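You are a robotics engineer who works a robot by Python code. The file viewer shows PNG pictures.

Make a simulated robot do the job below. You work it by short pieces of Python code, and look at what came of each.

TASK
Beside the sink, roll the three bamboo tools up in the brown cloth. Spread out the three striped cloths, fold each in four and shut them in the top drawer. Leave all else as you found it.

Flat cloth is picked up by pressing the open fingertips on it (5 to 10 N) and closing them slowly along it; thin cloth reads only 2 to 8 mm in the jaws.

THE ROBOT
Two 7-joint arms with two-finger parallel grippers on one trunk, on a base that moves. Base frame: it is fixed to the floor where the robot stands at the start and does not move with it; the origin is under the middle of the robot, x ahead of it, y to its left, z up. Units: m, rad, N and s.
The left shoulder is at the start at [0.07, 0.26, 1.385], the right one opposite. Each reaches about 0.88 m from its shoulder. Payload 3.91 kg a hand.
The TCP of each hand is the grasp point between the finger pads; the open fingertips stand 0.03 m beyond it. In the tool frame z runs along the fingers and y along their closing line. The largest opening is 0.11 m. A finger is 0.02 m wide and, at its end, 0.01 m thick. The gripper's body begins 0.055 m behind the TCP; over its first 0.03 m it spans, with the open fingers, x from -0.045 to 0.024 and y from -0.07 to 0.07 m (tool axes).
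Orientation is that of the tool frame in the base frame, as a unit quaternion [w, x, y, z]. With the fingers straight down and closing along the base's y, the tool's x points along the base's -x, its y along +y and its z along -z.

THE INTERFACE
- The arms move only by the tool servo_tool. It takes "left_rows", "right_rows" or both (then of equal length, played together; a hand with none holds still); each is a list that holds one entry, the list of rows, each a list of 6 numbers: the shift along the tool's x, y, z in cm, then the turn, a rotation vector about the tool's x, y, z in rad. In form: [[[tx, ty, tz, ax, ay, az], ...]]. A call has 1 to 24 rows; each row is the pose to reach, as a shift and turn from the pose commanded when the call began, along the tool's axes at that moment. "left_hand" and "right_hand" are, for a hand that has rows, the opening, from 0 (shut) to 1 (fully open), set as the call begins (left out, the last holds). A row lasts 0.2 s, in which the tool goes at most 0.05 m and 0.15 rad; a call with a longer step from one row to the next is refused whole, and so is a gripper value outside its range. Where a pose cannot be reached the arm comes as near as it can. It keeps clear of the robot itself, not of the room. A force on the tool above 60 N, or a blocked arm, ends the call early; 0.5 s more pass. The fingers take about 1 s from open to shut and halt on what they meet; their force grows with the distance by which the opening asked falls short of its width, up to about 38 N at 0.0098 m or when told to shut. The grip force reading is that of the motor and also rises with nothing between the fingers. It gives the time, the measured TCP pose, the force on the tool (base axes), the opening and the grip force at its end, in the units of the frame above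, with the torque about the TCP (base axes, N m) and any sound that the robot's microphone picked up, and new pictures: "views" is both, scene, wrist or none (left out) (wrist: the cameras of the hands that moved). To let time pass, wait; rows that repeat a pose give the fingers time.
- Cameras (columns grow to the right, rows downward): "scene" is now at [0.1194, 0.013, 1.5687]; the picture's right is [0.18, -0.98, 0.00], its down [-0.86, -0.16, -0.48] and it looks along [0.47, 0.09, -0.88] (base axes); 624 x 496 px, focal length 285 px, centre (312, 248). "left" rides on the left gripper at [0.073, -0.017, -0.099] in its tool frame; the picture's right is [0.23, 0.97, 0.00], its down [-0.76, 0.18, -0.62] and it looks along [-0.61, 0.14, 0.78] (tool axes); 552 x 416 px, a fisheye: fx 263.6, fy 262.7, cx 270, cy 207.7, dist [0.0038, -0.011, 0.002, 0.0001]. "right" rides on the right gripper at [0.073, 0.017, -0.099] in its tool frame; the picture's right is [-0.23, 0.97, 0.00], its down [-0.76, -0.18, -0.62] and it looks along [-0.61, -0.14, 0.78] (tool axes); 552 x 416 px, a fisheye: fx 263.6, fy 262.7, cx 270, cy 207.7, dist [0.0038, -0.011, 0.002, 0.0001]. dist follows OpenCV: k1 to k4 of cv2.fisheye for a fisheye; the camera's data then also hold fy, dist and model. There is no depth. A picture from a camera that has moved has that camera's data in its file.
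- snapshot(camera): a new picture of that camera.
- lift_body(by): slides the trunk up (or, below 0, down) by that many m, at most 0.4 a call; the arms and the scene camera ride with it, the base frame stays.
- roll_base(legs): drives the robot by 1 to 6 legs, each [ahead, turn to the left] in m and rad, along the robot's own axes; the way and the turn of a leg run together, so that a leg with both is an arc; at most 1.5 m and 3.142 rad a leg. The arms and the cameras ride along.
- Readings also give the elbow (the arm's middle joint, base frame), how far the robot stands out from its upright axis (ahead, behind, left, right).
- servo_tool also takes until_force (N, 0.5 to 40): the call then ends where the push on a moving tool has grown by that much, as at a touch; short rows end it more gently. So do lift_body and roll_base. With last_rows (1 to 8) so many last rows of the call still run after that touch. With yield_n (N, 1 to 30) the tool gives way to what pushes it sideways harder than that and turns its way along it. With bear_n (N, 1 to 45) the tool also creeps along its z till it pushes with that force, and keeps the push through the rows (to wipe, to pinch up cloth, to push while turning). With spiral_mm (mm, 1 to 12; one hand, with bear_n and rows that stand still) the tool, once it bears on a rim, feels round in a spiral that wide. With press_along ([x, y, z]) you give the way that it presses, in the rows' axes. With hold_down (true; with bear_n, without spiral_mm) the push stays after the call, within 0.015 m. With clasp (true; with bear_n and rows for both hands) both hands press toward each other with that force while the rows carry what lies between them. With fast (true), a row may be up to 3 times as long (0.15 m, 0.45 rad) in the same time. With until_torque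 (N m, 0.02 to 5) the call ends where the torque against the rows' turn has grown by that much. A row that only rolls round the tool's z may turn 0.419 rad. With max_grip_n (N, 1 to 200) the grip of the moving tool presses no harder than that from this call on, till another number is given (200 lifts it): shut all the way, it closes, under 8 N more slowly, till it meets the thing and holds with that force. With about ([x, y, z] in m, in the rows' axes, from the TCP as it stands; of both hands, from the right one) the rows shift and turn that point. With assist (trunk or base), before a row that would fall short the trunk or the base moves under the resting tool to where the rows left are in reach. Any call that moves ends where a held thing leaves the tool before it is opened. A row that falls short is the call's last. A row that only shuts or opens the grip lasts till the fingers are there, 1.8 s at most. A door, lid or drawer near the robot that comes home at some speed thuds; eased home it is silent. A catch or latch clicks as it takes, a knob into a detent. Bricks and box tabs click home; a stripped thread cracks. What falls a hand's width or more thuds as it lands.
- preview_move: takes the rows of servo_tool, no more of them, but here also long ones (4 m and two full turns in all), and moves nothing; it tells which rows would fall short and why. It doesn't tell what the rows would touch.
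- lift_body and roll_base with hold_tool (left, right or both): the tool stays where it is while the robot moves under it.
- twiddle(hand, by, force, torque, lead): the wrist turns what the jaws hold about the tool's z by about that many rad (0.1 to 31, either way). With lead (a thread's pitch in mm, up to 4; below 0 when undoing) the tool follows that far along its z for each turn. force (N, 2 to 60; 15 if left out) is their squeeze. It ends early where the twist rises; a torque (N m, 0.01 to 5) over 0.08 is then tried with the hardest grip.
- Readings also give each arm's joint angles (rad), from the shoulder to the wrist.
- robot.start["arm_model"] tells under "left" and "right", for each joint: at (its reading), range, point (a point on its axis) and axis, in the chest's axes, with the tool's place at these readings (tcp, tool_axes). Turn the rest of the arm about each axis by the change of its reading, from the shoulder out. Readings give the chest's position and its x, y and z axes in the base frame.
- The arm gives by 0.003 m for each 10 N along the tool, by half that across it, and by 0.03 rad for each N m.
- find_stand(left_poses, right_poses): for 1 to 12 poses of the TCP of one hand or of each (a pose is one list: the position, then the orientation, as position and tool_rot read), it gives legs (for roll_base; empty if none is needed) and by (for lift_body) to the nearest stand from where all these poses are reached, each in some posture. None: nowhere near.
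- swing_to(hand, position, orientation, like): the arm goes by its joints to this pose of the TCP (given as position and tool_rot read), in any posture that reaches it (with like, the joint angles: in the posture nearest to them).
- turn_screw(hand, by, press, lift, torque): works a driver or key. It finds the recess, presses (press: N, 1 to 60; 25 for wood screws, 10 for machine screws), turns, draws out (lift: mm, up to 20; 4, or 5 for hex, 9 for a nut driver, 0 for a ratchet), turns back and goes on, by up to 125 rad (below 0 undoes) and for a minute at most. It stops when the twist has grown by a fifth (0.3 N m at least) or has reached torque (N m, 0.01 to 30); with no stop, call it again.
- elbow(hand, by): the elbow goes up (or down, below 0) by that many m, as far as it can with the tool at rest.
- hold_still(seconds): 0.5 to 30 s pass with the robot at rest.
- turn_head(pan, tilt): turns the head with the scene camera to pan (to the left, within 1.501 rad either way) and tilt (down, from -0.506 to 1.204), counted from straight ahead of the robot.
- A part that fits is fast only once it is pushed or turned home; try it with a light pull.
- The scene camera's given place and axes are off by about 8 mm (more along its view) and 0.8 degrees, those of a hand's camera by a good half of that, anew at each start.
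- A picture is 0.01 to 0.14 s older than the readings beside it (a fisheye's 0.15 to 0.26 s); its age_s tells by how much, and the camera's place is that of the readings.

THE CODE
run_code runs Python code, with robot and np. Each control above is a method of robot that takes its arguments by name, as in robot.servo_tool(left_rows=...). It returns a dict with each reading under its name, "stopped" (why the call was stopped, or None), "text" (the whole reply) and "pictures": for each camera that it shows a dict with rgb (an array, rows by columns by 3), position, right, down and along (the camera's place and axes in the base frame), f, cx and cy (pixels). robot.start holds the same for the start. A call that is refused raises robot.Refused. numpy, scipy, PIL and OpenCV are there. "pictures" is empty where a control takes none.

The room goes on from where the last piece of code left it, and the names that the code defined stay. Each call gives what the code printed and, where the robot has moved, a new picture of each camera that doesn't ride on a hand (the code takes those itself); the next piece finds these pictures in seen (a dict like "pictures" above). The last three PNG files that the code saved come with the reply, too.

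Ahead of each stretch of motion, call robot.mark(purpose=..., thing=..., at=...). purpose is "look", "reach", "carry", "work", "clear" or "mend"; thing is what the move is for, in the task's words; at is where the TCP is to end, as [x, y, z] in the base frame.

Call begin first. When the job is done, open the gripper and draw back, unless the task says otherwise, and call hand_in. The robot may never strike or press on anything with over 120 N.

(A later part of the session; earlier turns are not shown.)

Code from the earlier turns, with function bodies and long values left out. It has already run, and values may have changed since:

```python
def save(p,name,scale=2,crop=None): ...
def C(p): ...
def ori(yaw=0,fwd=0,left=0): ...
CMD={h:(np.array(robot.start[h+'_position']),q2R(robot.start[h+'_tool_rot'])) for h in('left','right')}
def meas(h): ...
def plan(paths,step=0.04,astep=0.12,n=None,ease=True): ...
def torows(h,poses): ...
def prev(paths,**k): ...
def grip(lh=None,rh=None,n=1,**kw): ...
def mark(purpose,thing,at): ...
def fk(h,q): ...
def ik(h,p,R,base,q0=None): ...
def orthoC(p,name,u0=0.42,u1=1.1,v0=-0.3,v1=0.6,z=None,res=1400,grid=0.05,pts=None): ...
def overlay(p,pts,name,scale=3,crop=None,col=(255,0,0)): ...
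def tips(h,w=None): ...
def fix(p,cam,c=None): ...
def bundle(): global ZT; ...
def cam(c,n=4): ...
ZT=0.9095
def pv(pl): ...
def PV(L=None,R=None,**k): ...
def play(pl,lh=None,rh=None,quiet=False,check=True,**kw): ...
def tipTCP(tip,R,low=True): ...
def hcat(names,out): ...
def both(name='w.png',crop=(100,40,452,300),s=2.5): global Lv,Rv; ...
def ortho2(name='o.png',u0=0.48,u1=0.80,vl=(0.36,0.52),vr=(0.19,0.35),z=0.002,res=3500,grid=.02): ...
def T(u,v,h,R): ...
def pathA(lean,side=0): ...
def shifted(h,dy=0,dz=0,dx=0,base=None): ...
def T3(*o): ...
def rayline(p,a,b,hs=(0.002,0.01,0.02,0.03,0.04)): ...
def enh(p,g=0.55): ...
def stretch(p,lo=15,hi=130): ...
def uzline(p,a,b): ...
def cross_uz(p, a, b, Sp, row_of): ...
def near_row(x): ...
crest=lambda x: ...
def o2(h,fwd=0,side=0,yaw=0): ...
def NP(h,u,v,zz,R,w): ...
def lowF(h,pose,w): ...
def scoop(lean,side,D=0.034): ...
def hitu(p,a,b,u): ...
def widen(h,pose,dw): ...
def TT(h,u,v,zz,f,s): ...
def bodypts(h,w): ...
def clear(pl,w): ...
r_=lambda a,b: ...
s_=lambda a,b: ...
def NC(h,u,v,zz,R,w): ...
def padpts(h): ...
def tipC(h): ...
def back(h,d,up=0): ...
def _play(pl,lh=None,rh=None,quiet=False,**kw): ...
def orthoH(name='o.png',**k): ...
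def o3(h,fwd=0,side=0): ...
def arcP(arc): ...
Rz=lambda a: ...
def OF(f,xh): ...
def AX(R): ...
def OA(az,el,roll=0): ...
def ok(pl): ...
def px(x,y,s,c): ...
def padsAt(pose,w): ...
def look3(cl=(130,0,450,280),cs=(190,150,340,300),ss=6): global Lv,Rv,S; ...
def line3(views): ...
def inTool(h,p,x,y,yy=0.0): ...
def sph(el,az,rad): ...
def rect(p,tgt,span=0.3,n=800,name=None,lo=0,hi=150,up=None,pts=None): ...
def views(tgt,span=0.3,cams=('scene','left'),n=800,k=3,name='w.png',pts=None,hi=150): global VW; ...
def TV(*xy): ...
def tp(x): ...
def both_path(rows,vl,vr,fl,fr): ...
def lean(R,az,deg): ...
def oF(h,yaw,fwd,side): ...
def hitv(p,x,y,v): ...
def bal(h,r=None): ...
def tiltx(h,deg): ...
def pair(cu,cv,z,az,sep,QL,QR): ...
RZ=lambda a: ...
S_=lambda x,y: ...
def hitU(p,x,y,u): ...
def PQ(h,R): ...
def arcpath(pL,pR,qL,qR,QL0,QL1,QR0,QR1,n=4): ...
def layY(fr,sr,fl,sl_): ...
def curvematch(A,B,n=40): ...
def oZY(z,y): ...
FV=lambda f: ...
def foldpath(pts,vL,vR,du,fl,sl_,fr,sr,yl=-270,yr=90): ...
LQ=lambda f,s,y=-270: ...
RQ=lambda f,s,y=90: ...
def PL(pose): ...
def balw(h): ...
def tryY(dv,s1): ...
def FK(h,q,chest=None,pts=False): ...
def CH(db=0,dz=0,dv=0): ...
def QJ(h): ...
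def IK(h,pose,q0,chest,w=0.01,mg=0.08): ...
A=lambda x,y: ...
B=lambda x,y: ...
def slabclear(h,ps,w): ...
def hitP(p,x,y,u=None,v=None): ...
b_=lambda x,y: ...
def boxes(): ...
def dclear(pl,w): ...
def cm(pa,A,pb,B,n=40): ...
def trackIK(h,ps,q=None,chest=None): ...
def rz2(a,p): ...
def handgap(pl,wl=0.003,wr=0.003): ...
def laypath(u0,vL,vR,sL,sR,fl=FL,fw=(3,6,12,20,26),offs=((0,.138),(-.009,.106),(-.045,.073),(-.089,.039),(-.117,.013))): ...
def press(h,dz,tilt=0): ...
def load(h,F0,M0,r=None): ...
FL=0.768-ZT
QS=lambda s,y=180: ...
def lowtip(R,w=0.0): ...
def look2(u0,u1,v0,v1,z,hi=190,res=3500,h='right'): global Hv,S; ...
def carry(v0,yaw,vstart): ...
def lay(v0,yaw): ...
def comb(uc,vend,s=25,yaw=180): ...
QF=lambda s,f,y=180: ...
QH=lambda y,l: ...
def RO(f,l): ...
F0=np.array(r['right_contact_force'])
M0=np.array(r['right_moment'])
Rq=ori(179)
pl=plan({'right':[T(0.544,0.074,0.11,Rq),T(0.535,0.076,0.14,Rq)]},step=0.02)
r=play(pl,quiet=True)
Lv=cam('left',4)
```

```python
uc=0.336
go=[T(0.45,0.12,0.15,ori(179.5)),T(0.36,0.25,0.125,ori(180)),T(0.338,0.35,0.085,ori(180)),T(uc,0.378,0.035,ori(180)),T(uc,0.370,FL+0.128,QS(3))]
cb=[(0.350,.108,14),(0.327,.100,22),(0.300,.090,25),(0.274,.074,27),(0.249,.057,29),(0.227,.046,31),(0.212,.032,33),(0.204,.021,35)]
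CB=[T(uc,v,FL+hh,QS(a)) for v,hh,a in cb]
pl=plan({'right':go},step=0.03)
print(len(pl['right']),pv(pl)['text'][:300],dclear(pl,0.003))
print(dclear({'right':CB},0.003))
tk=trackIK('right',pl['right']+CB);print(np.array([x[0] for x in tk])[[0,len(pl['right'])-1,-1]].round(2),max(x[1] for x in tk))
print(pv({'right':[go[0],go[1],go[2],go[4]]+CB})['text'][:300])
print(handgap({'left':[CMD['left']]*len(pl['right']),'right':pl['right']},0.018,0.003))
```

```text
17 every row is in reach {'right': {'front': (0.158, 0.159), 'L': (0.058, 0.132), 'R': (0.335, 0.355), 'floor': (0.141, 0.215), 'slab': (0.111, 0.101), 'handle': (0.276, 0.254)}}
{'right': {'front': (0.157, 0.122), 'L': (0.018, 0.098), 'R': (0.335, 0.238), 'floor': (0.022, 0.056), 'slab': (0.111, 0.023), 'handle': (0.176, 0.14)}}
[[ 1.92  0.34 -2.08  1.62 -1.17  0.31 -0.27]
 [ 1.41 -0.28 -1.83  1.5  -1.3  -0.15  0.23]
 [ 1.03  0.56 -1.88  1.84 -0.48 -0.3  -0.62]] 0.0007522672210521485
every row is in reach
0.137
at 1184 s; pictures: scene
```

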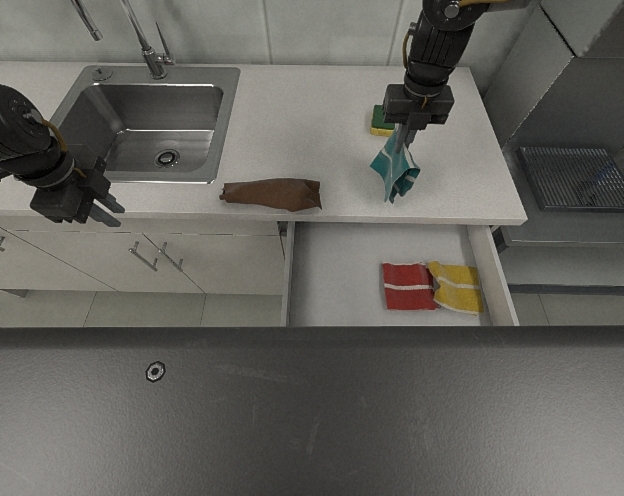

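```python
mark('carry','teal striped cloth, into the top drawer',CB[-1][0])
r=play(pl,quiet=True);print(r['right_grip_width'],r['stopped'])
S=cam('scene',4);save(stretch(S,0,170),'s.png',4,(190,120,400,330))
Lv=cam('left',4);save(Lv,'l.png',3,(130,150,400,330))
Rv=cam('right',4);save(Rv,'r.png',2,(60,0,492,330));hcat(['l.png','r.png'],'w.png')
```

```text
0.003 None
at 1190 s; pictures: scene, s.png, w.png
```

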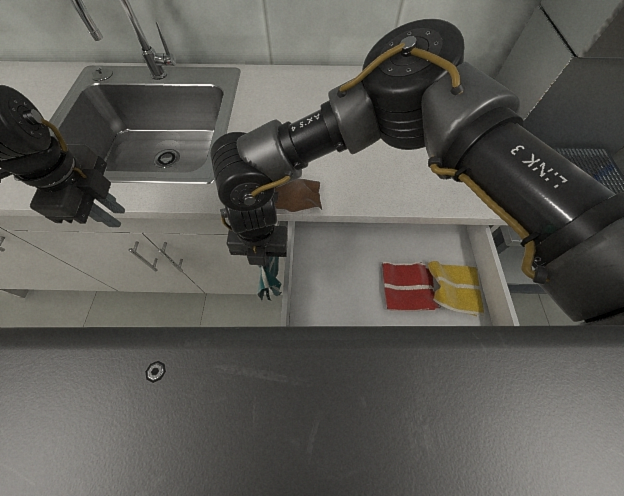

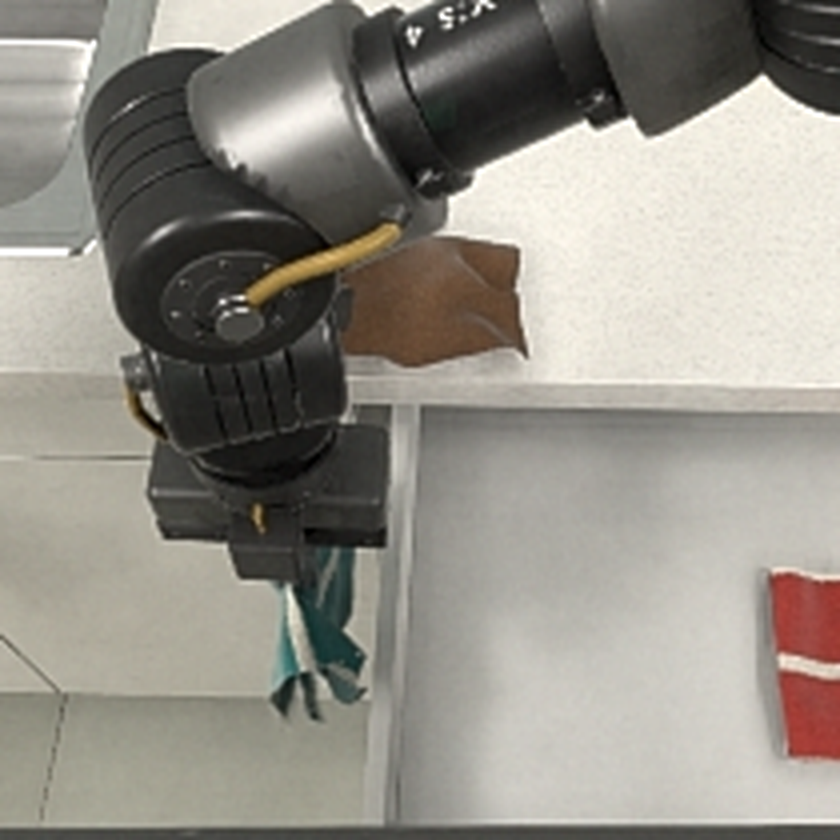

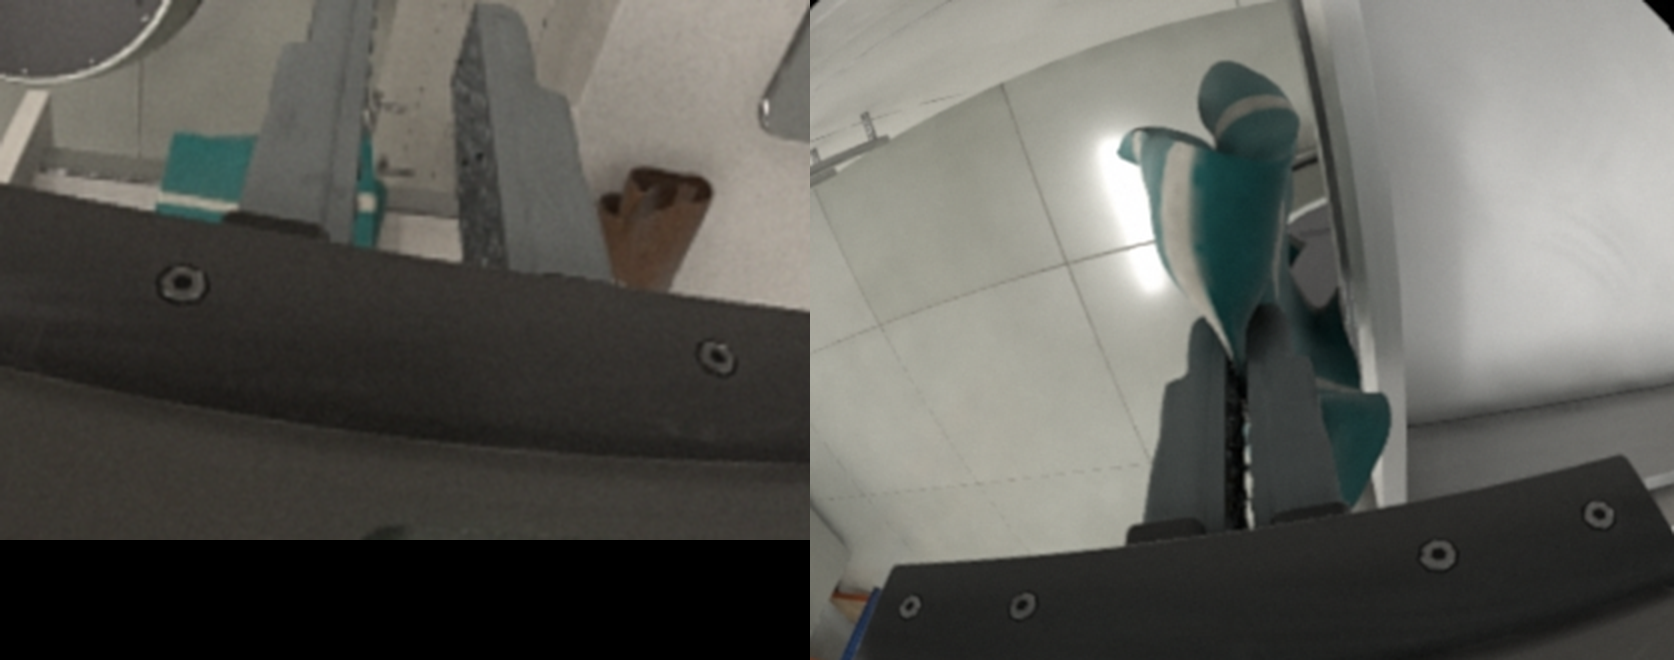

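```python
pl=plan({'right':CB[:4]},step=0.016,astep=0.1)
r=play(pl,quiet=True);print(len(pl['right']),r['right_grip_width'],r['stopped'],r['right_contact_force'])
S=cam('scene',4);save(stretch(S,0,170),'s.png',4,(220,150,430,330))
Lv=cam('left',4);save(Lv,'l.png',3,(130,150,400,330))
Rv=cam('right',4);save(Rv,'r.png',2,(60,0,492,330));hcat(['l.png','r.png'],'w.png')
```

```text
9 0.003 None [0.7, 1.7, 0.3]
at 1193 s; pictures: scene, s.png, w.png
```

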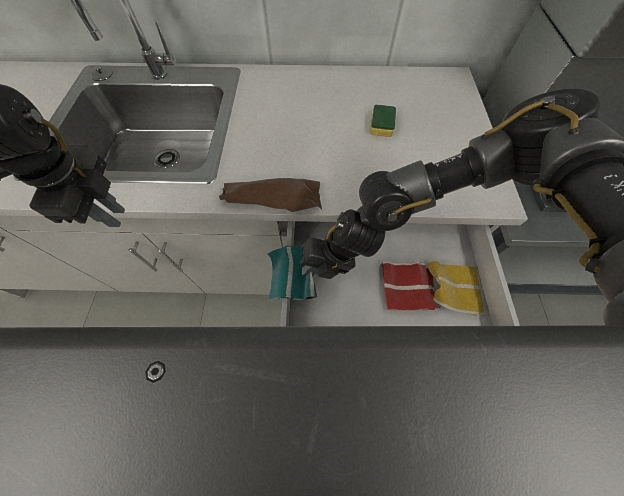

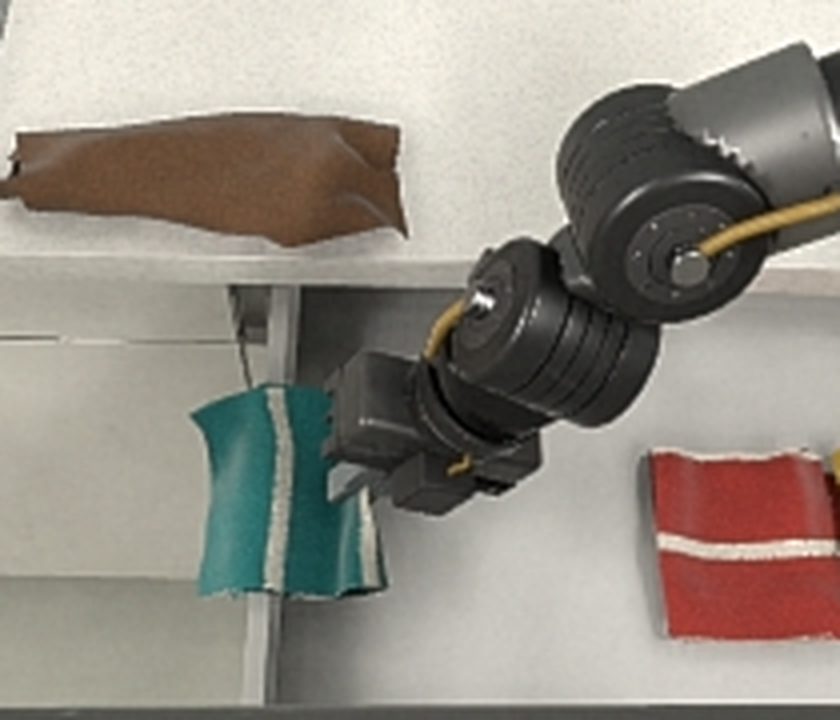

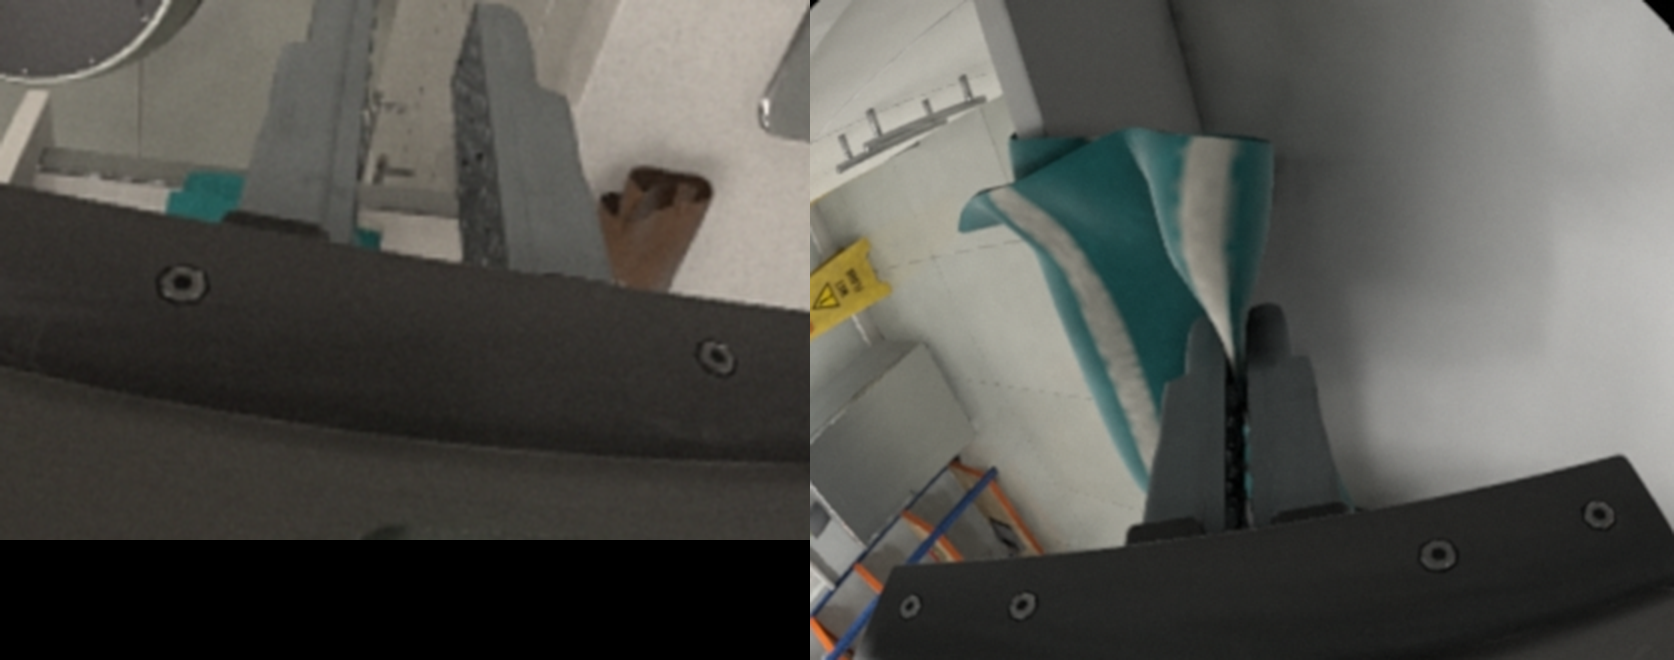

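```python
CB2=[T(uc,v,FL+hh,QS(a)) for v,hh,a in [(0.249,.058,29),(0.227,.047,31),(0.210,.034,33),(0.198,.022,35)]]
pl=plan({'right':CB2},step=0.014,astep=0.1)
r=play(pl,quiet=True);print(len(pl['right']),r['right_grip_width'],r['stopped'],r['right_contact_force'])
S=cam('scene',4);save(stretch(S,0,170),'s.png',6,(260,200,420,330))
Rv=cam('right',4);save(stretch(Rv,0,150),'r.png',2.5,(60,0,492,330))
```

```text
8 0.003 None [0.8, 1.6, 0.0]
at 1195 s; pictures: scene, s.png, r.png
```

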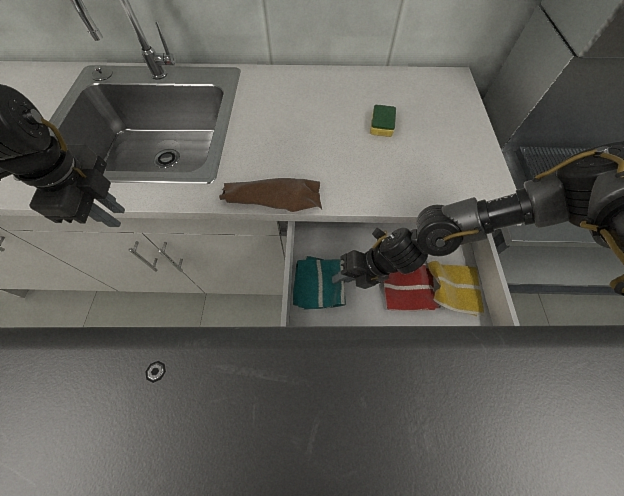

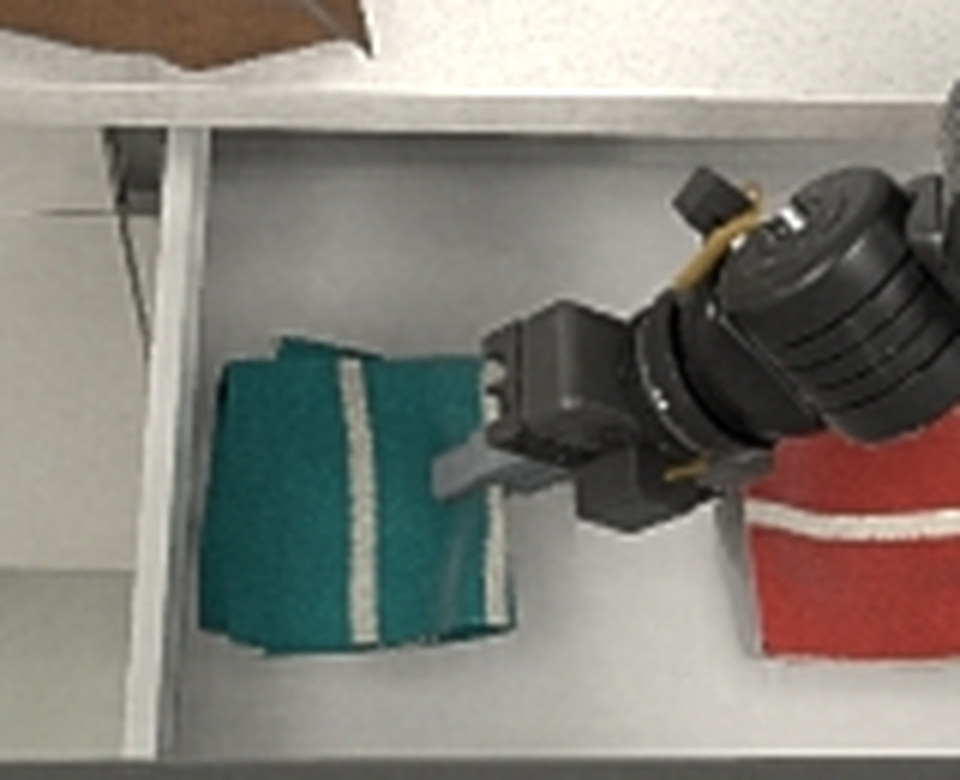

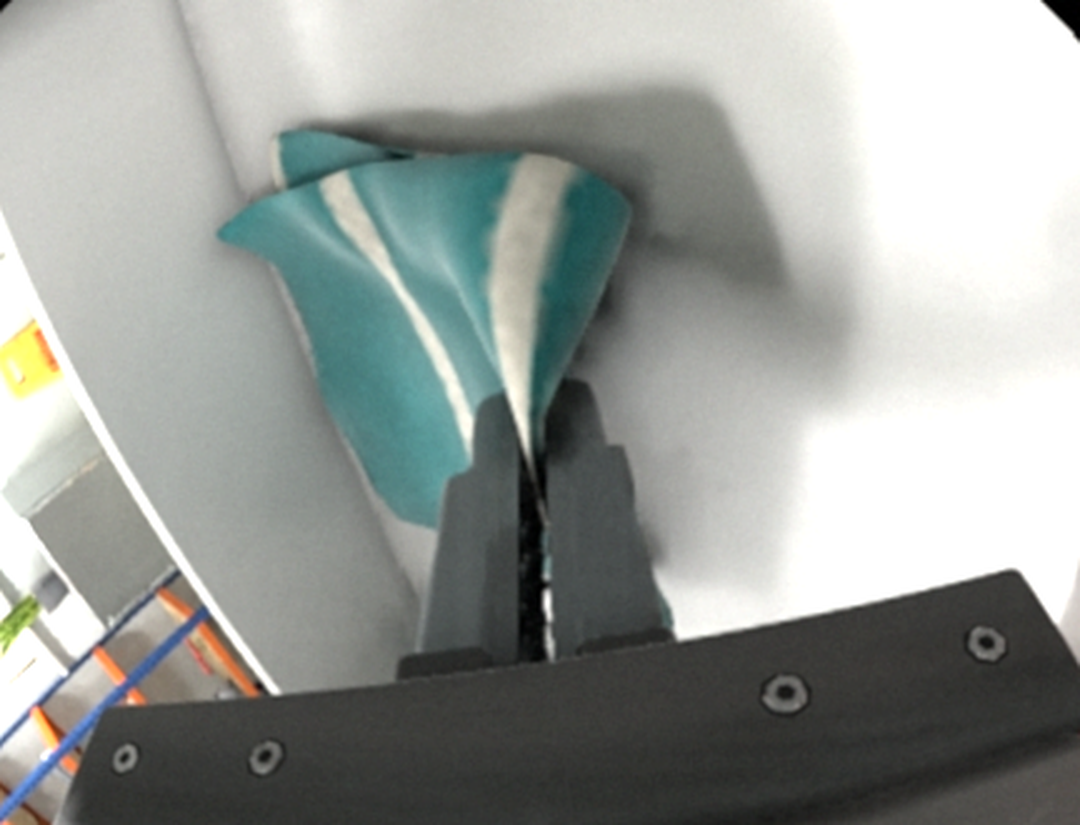

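```python
v0=0.182
pl=plan({'right':[T(uc,v0,FL+0.019,QS(38))]},n=3)
r=play(pl,quiet=True)
rel=[T(uc,v0-d,FL+hh,QS(a)) for d,hh,a in [(0.001,0.0195,38),(0.003,0.020,38),(0.010,0.025,38),(0.022,0.035,37),(0.038,0.06,33),(0.052,0.095,27)]]
print(dclear({'right':rel},0.024))
mark('clear','teal striped cloth',rel[-1][0])
r=play({'right':rel},rh=0.024,quiet=True,max_grip_n=200);print(r['right_grip_width'])
S=cam('scene',6);orthoC(stretch(S,0,170),'o2.png',0.22,0.46,-0.22,0.34,z=ZT+FL+0.005,res=2800,grid=0.02)
Rv=cam('right',4);save(stretch(Rv,0,170),'r.png',2.5,(60,0,492,330))
```

```text
{'right': {'front': (0.157, 0.12), 'L': (0.119, 0.142), 'R': (0.269, 0.201), 'floor': (0.013, 0.049), 'slab': (0.111, 0.023), 'handle': (0.175, 0.14)}}
0.0243
at 1197 s; pictures: scene, o2.png, r.png
```

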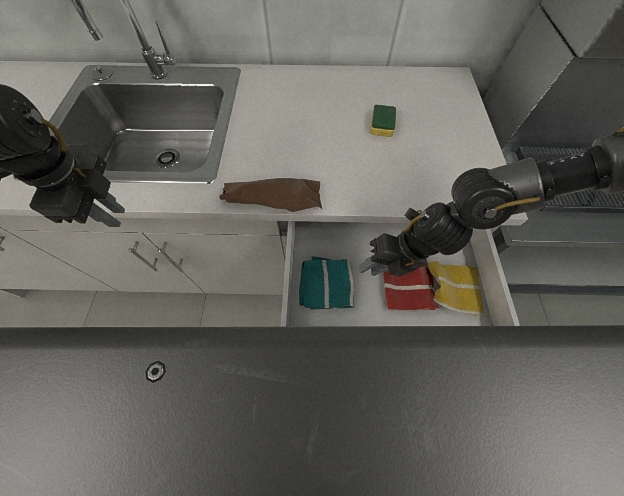

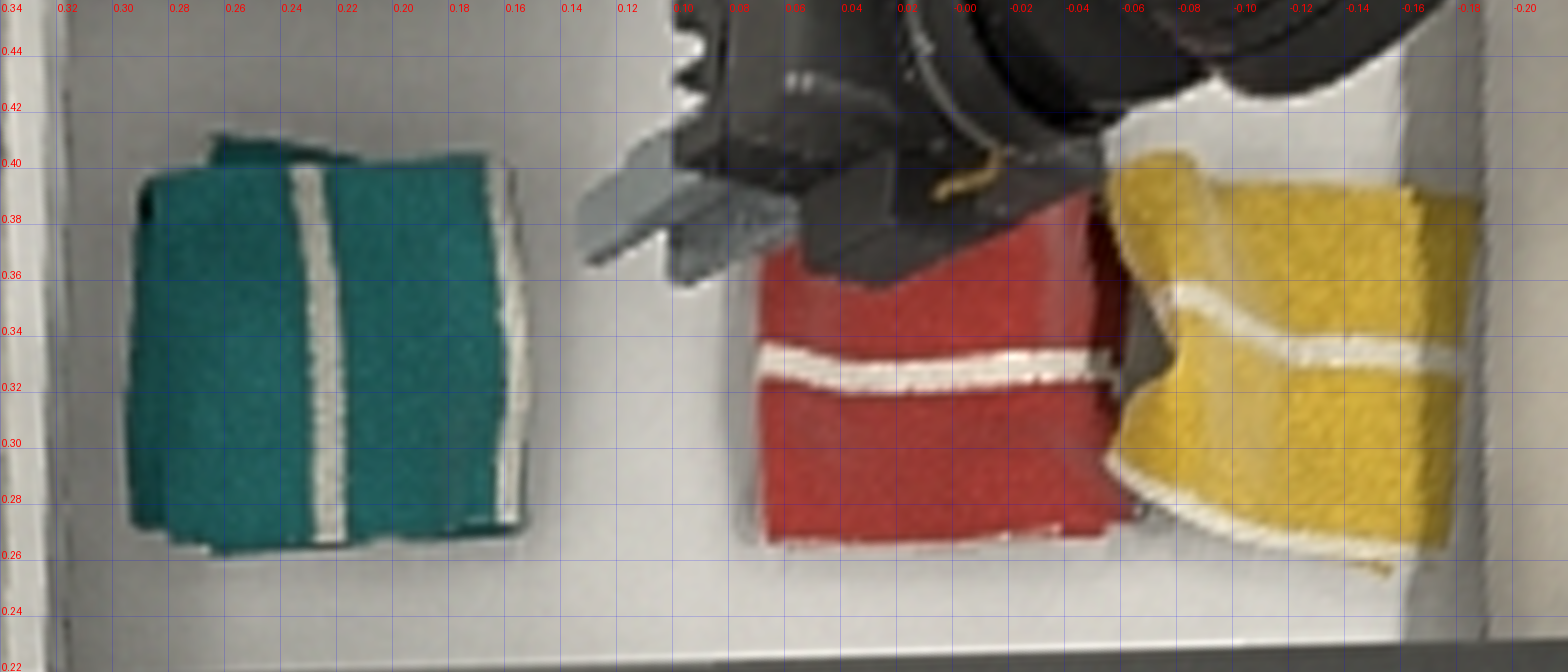

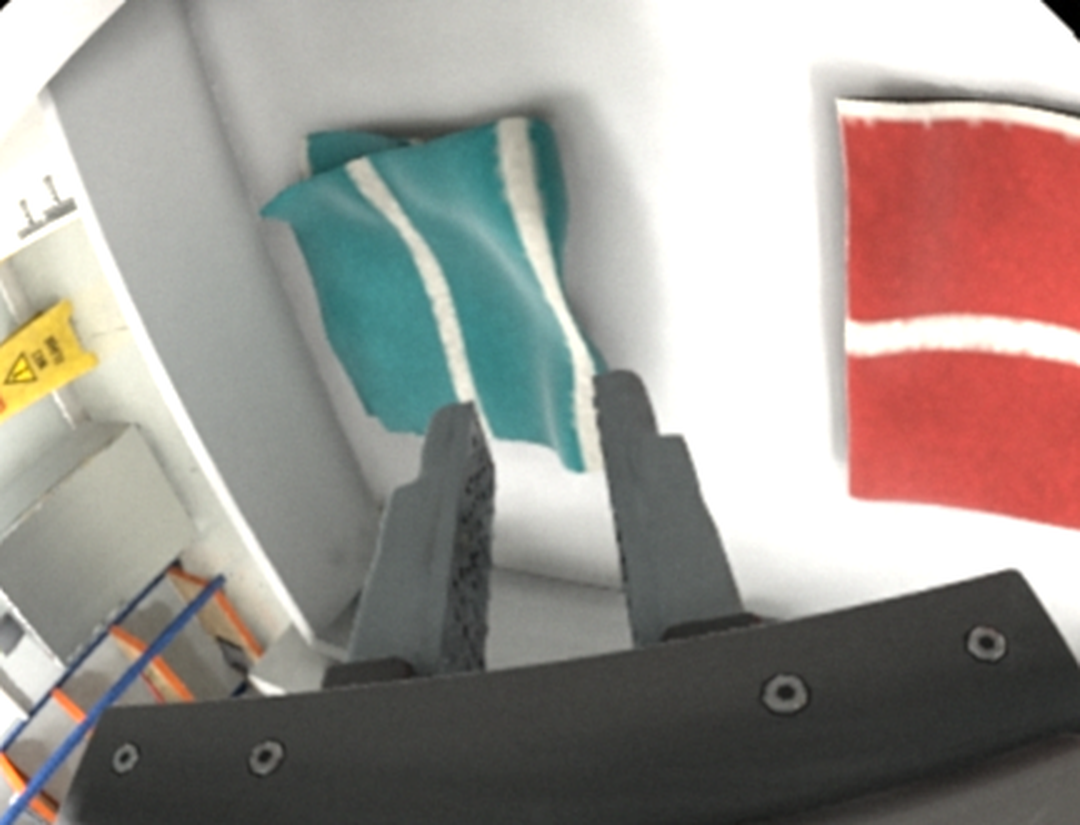

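```python
views((0.335,0.225,FL+0.01),0.2,cams=('scene','right'),n=880,k=8,hi=140)
```

```text
at 1197 s; pictures: w.png
```

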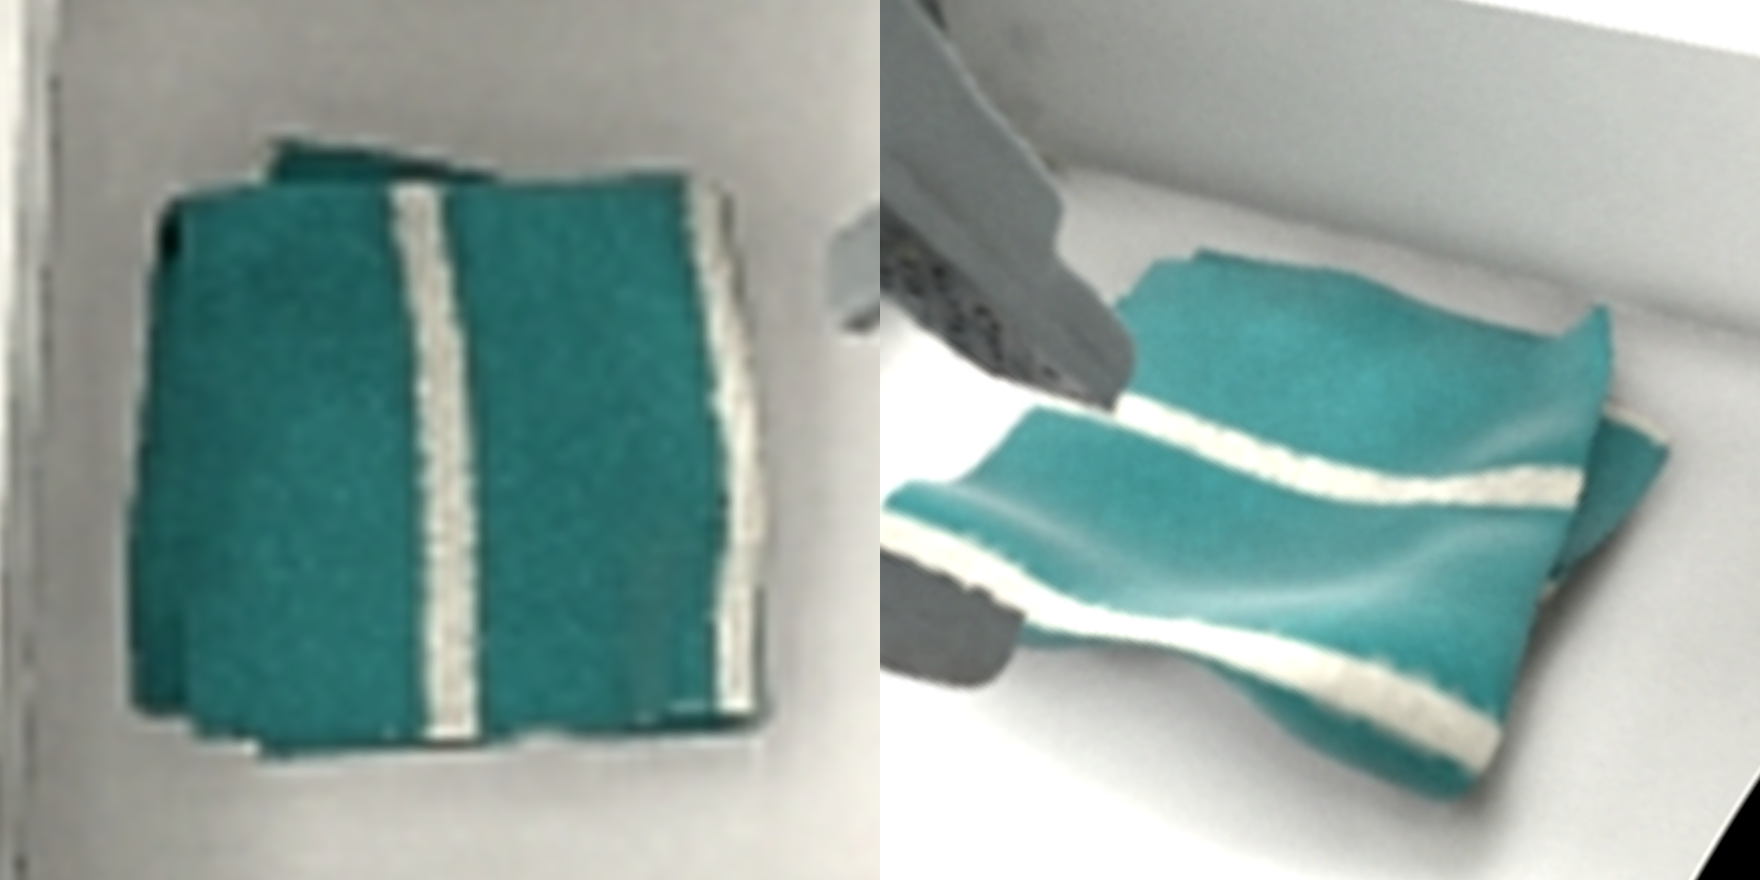

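```python
for nm,a,b in [('fold far stripe',(705,180),(1500,745)),('upper far corner',(172,205),(1603,305)),('lower far corner',(275,135),(1668,442)),('stripe far',(415,185),(1578,485)),('stripe near',(452,738),(1035+75,400)),('near corner low',(130,712),(1198,250)),('near corner up',(190,735),(1155,262))]:
    print(nm,TV(a,b))
print(FL)
```

```text
fold far stripe (array([ 0.3962,  0.1634, -0.1226]), [0.0009, 0.0009])
upper far corner (array([ 0.3856,  0.2861, -0.1212]), [0.002, 0.002])
lower far corner (array([ 0.4103,  0.2627, -0.1364]), [0.0028, 0.0028])
stripe far (array([ 0.394 ,  0.2304, -0.1253]), [0.0016, 0.0016])
stripe near (array([ 0.2726,  0.2251, -0.1458]), [0.0049, 0.0049])
near corner low (array([ 0.2711,  0.292 , -0.1425]), [0.0027, 0.0027])
near corner up (array([ 0.265 ,  0.2783, -0.1389]), [0.0027, 0.0027])
-0.14149999999999996
at 1197 s; pictures: none, as the robot has not moved
```

```python
pl=plan({'right':[T(0.333,0.06,FL+0.09,QS(12)),T(0.33,0.02,FL+0.06,ori(180))]},step=0.03)
print(pv(pl)['text'][:100],dclear(pl,0.05))
mark('reach','red striped cloth, to make room for the yellow one',T(0.33,0.02,FL+0.003,ori(180))[0])
r=play(pl,rh=0.05,quiet=True)
F0=np.array(r['right_contact_force']);M0=np.array(r['right_moment'])
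views((0.33,-0.06,FL+0.01),0.28,cams=('scene','right'),n=880,k=6,hi=170)
```

```text
every row is in reach {'right': {'front': (0.151, 0.122), 'L': (0.175, 0.212), 'R': (0.173, 0.158), 'floor': (0.066, 0.15), 'slab': (0.112, 0.044), 'handle': (0.17, 0.168)}}
at 1199 s; pictures: scene, w.png
```

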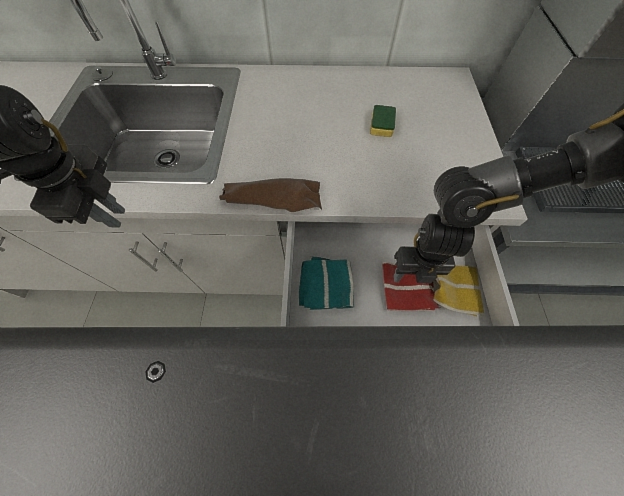

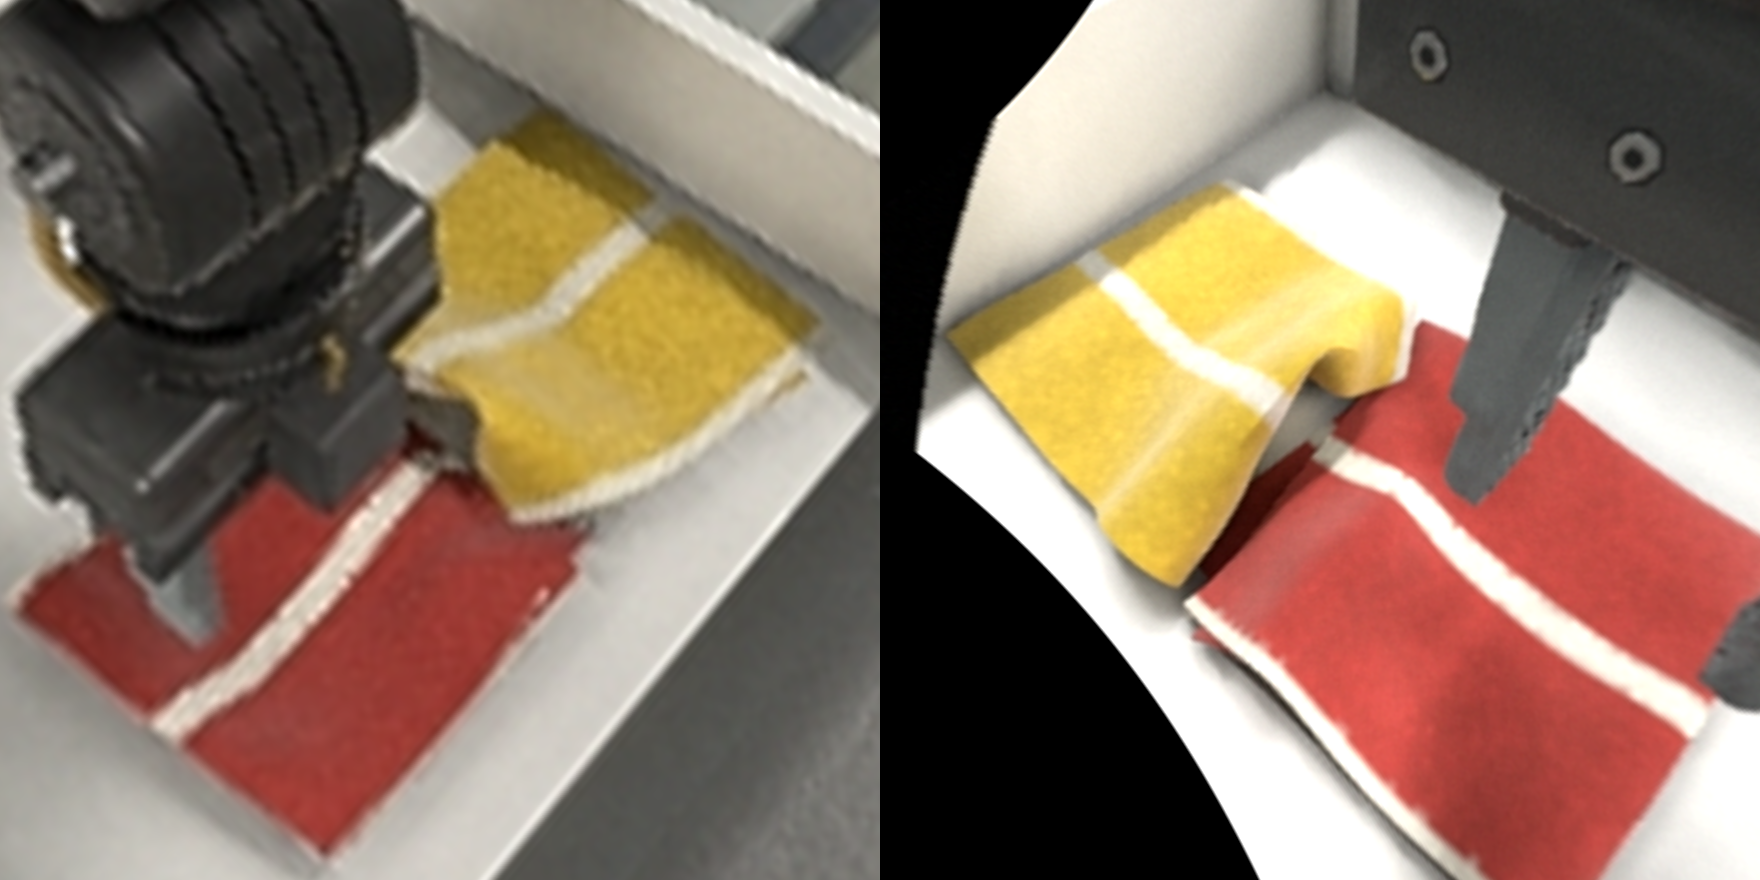

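```python
R0=ori(180)
r=play(plan({'right':[T(0.33,0.02,FL+0.014,R0)]},step=0.02),quiet=True)
ps=[T(0.33,0.02,FL+0.014-0.002*i,R0) for i in range(1,9)]
r=play({'right':ps},quiet=True,check=False,until_force=1.2);print(r['stopped'],load('right',F0,M0),tipC('right')-[0,0,FL],C(meas('right')[0])[2]-0.03-ZT-FL)
```

```text
stopped in row 7 (right hand): the force on the tool changed by as much as was asked; the commanded pose now lies on the row's line, as far along as the tool got {'Fz': 1.1, 'bal': -0.48, 'F': array([-0.2, -0.2,  1.1]), 'w': 0.0502} [0.3302 0.0196 0.004 ] 0.0040000000000000036
at 1202 s; pictures: scene
```

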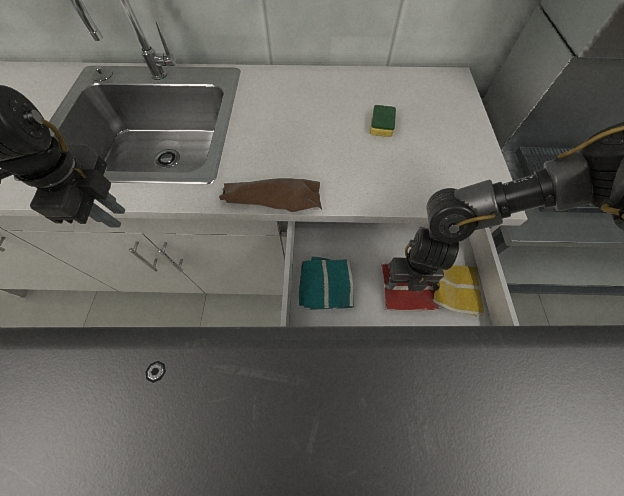

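```python
mark('work','red striped cloth, slid left in the drawer',T(0.33,0.06,FL+0.0035,R0)[0])
ps=[T(0.3302,0.0196,FL+0.0034,R0)]+plan({'right':[T(0.33,0.06,FL+0.0034,R0)]},step=0.008)['right']
ps=[ps[0]]+[(np.r_[p[:2],ps[0][0][2]],R) for p,R in ps[1:]]
r=play({'right':ps},quiet=True,check=False);print(r['stopped'],load('right',F0,M0),tipC('right')-[0,0,FL])
views((0.33,-0.04,FL+0.01),0.30,cams=('scene','right'),n=880,k=6,hi=170)
```

```text
None {'Fz': 3.6, 'bal': -0.54, 'F': array([-0.3, -1.1,  3.6]), 'w': 0.0502} [0.33   0.06   0.0034]
at 1204 s; pictures: scene, w.png
```

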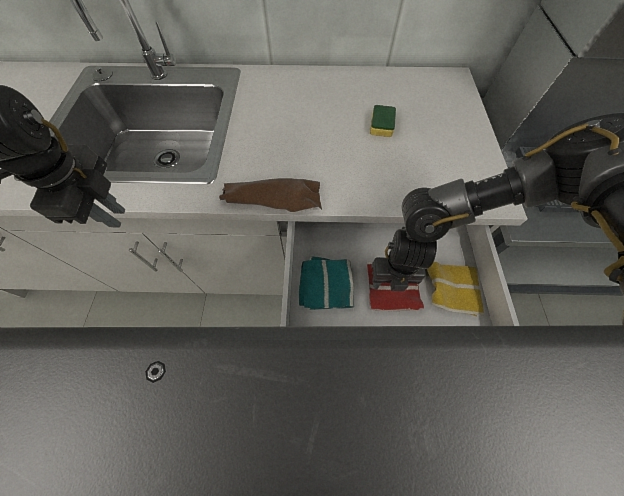

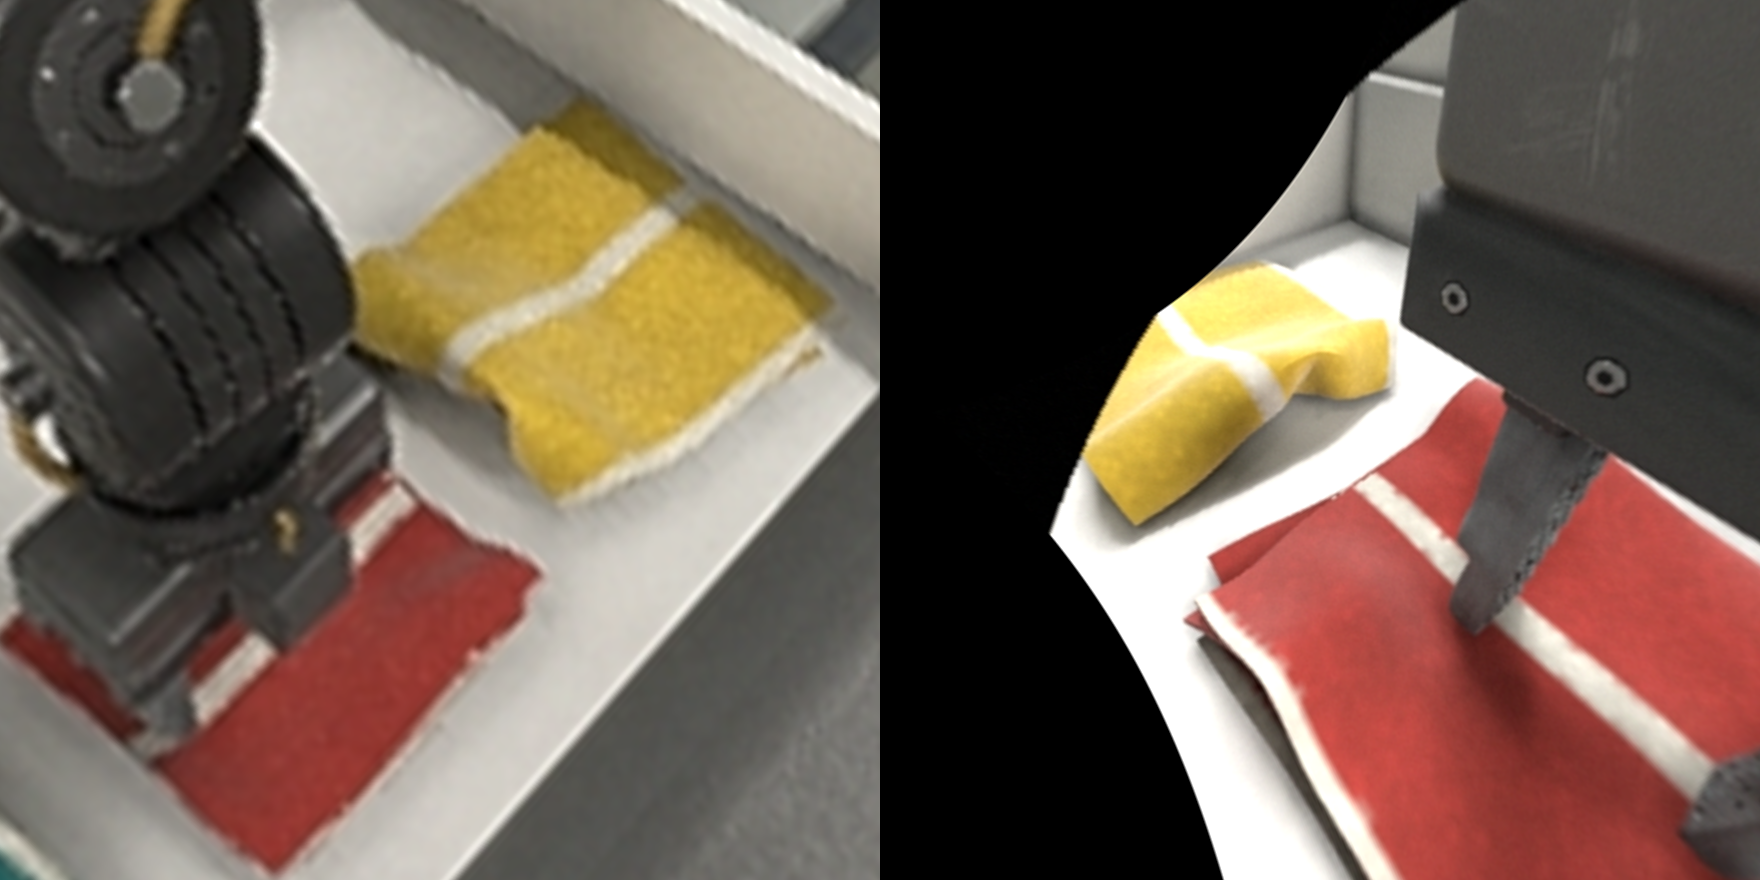

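```python
pl=plan({'right':[T(0.33,0.058,FL+0.03,R0),T(0.332,0.01,FL+0.075,ori(150)),T(0.335,-0.066,FL+0.07,ori(90))]},step=0.03,astep=0.13)
print(len(pl['right']),pv(pl)['text'][:100],dclear(pl,0.05))
mark('reach','yellow striped cloth, arched fold',T(0.335,-0.066,FL+0.005,ori(90))[0])
r=play({'right':pl['right'][:2]},quiet=True)
r=play({'right':pl['right'][2:]},rh=0.024,quiet=True)
F0=np.array(r['right_contact_force']);M0=np.array(r['right_moment'])
views((0.335,-0.10,FL+0.015),0.22,cams=('scene','right'),n=880,k=6,hi=170)
```

```text
14 every row is in reach {'right': {'front': (0.123, 0.097), 'L': (0.213, 0.189), 'R': (0.118, 0.109), 'floor': (0.026, 0.111), 'slab': (0.077, 0.029), 'handle': (0.15, 0.147)}}
at 1208 s; pictures: scene, w.png
```

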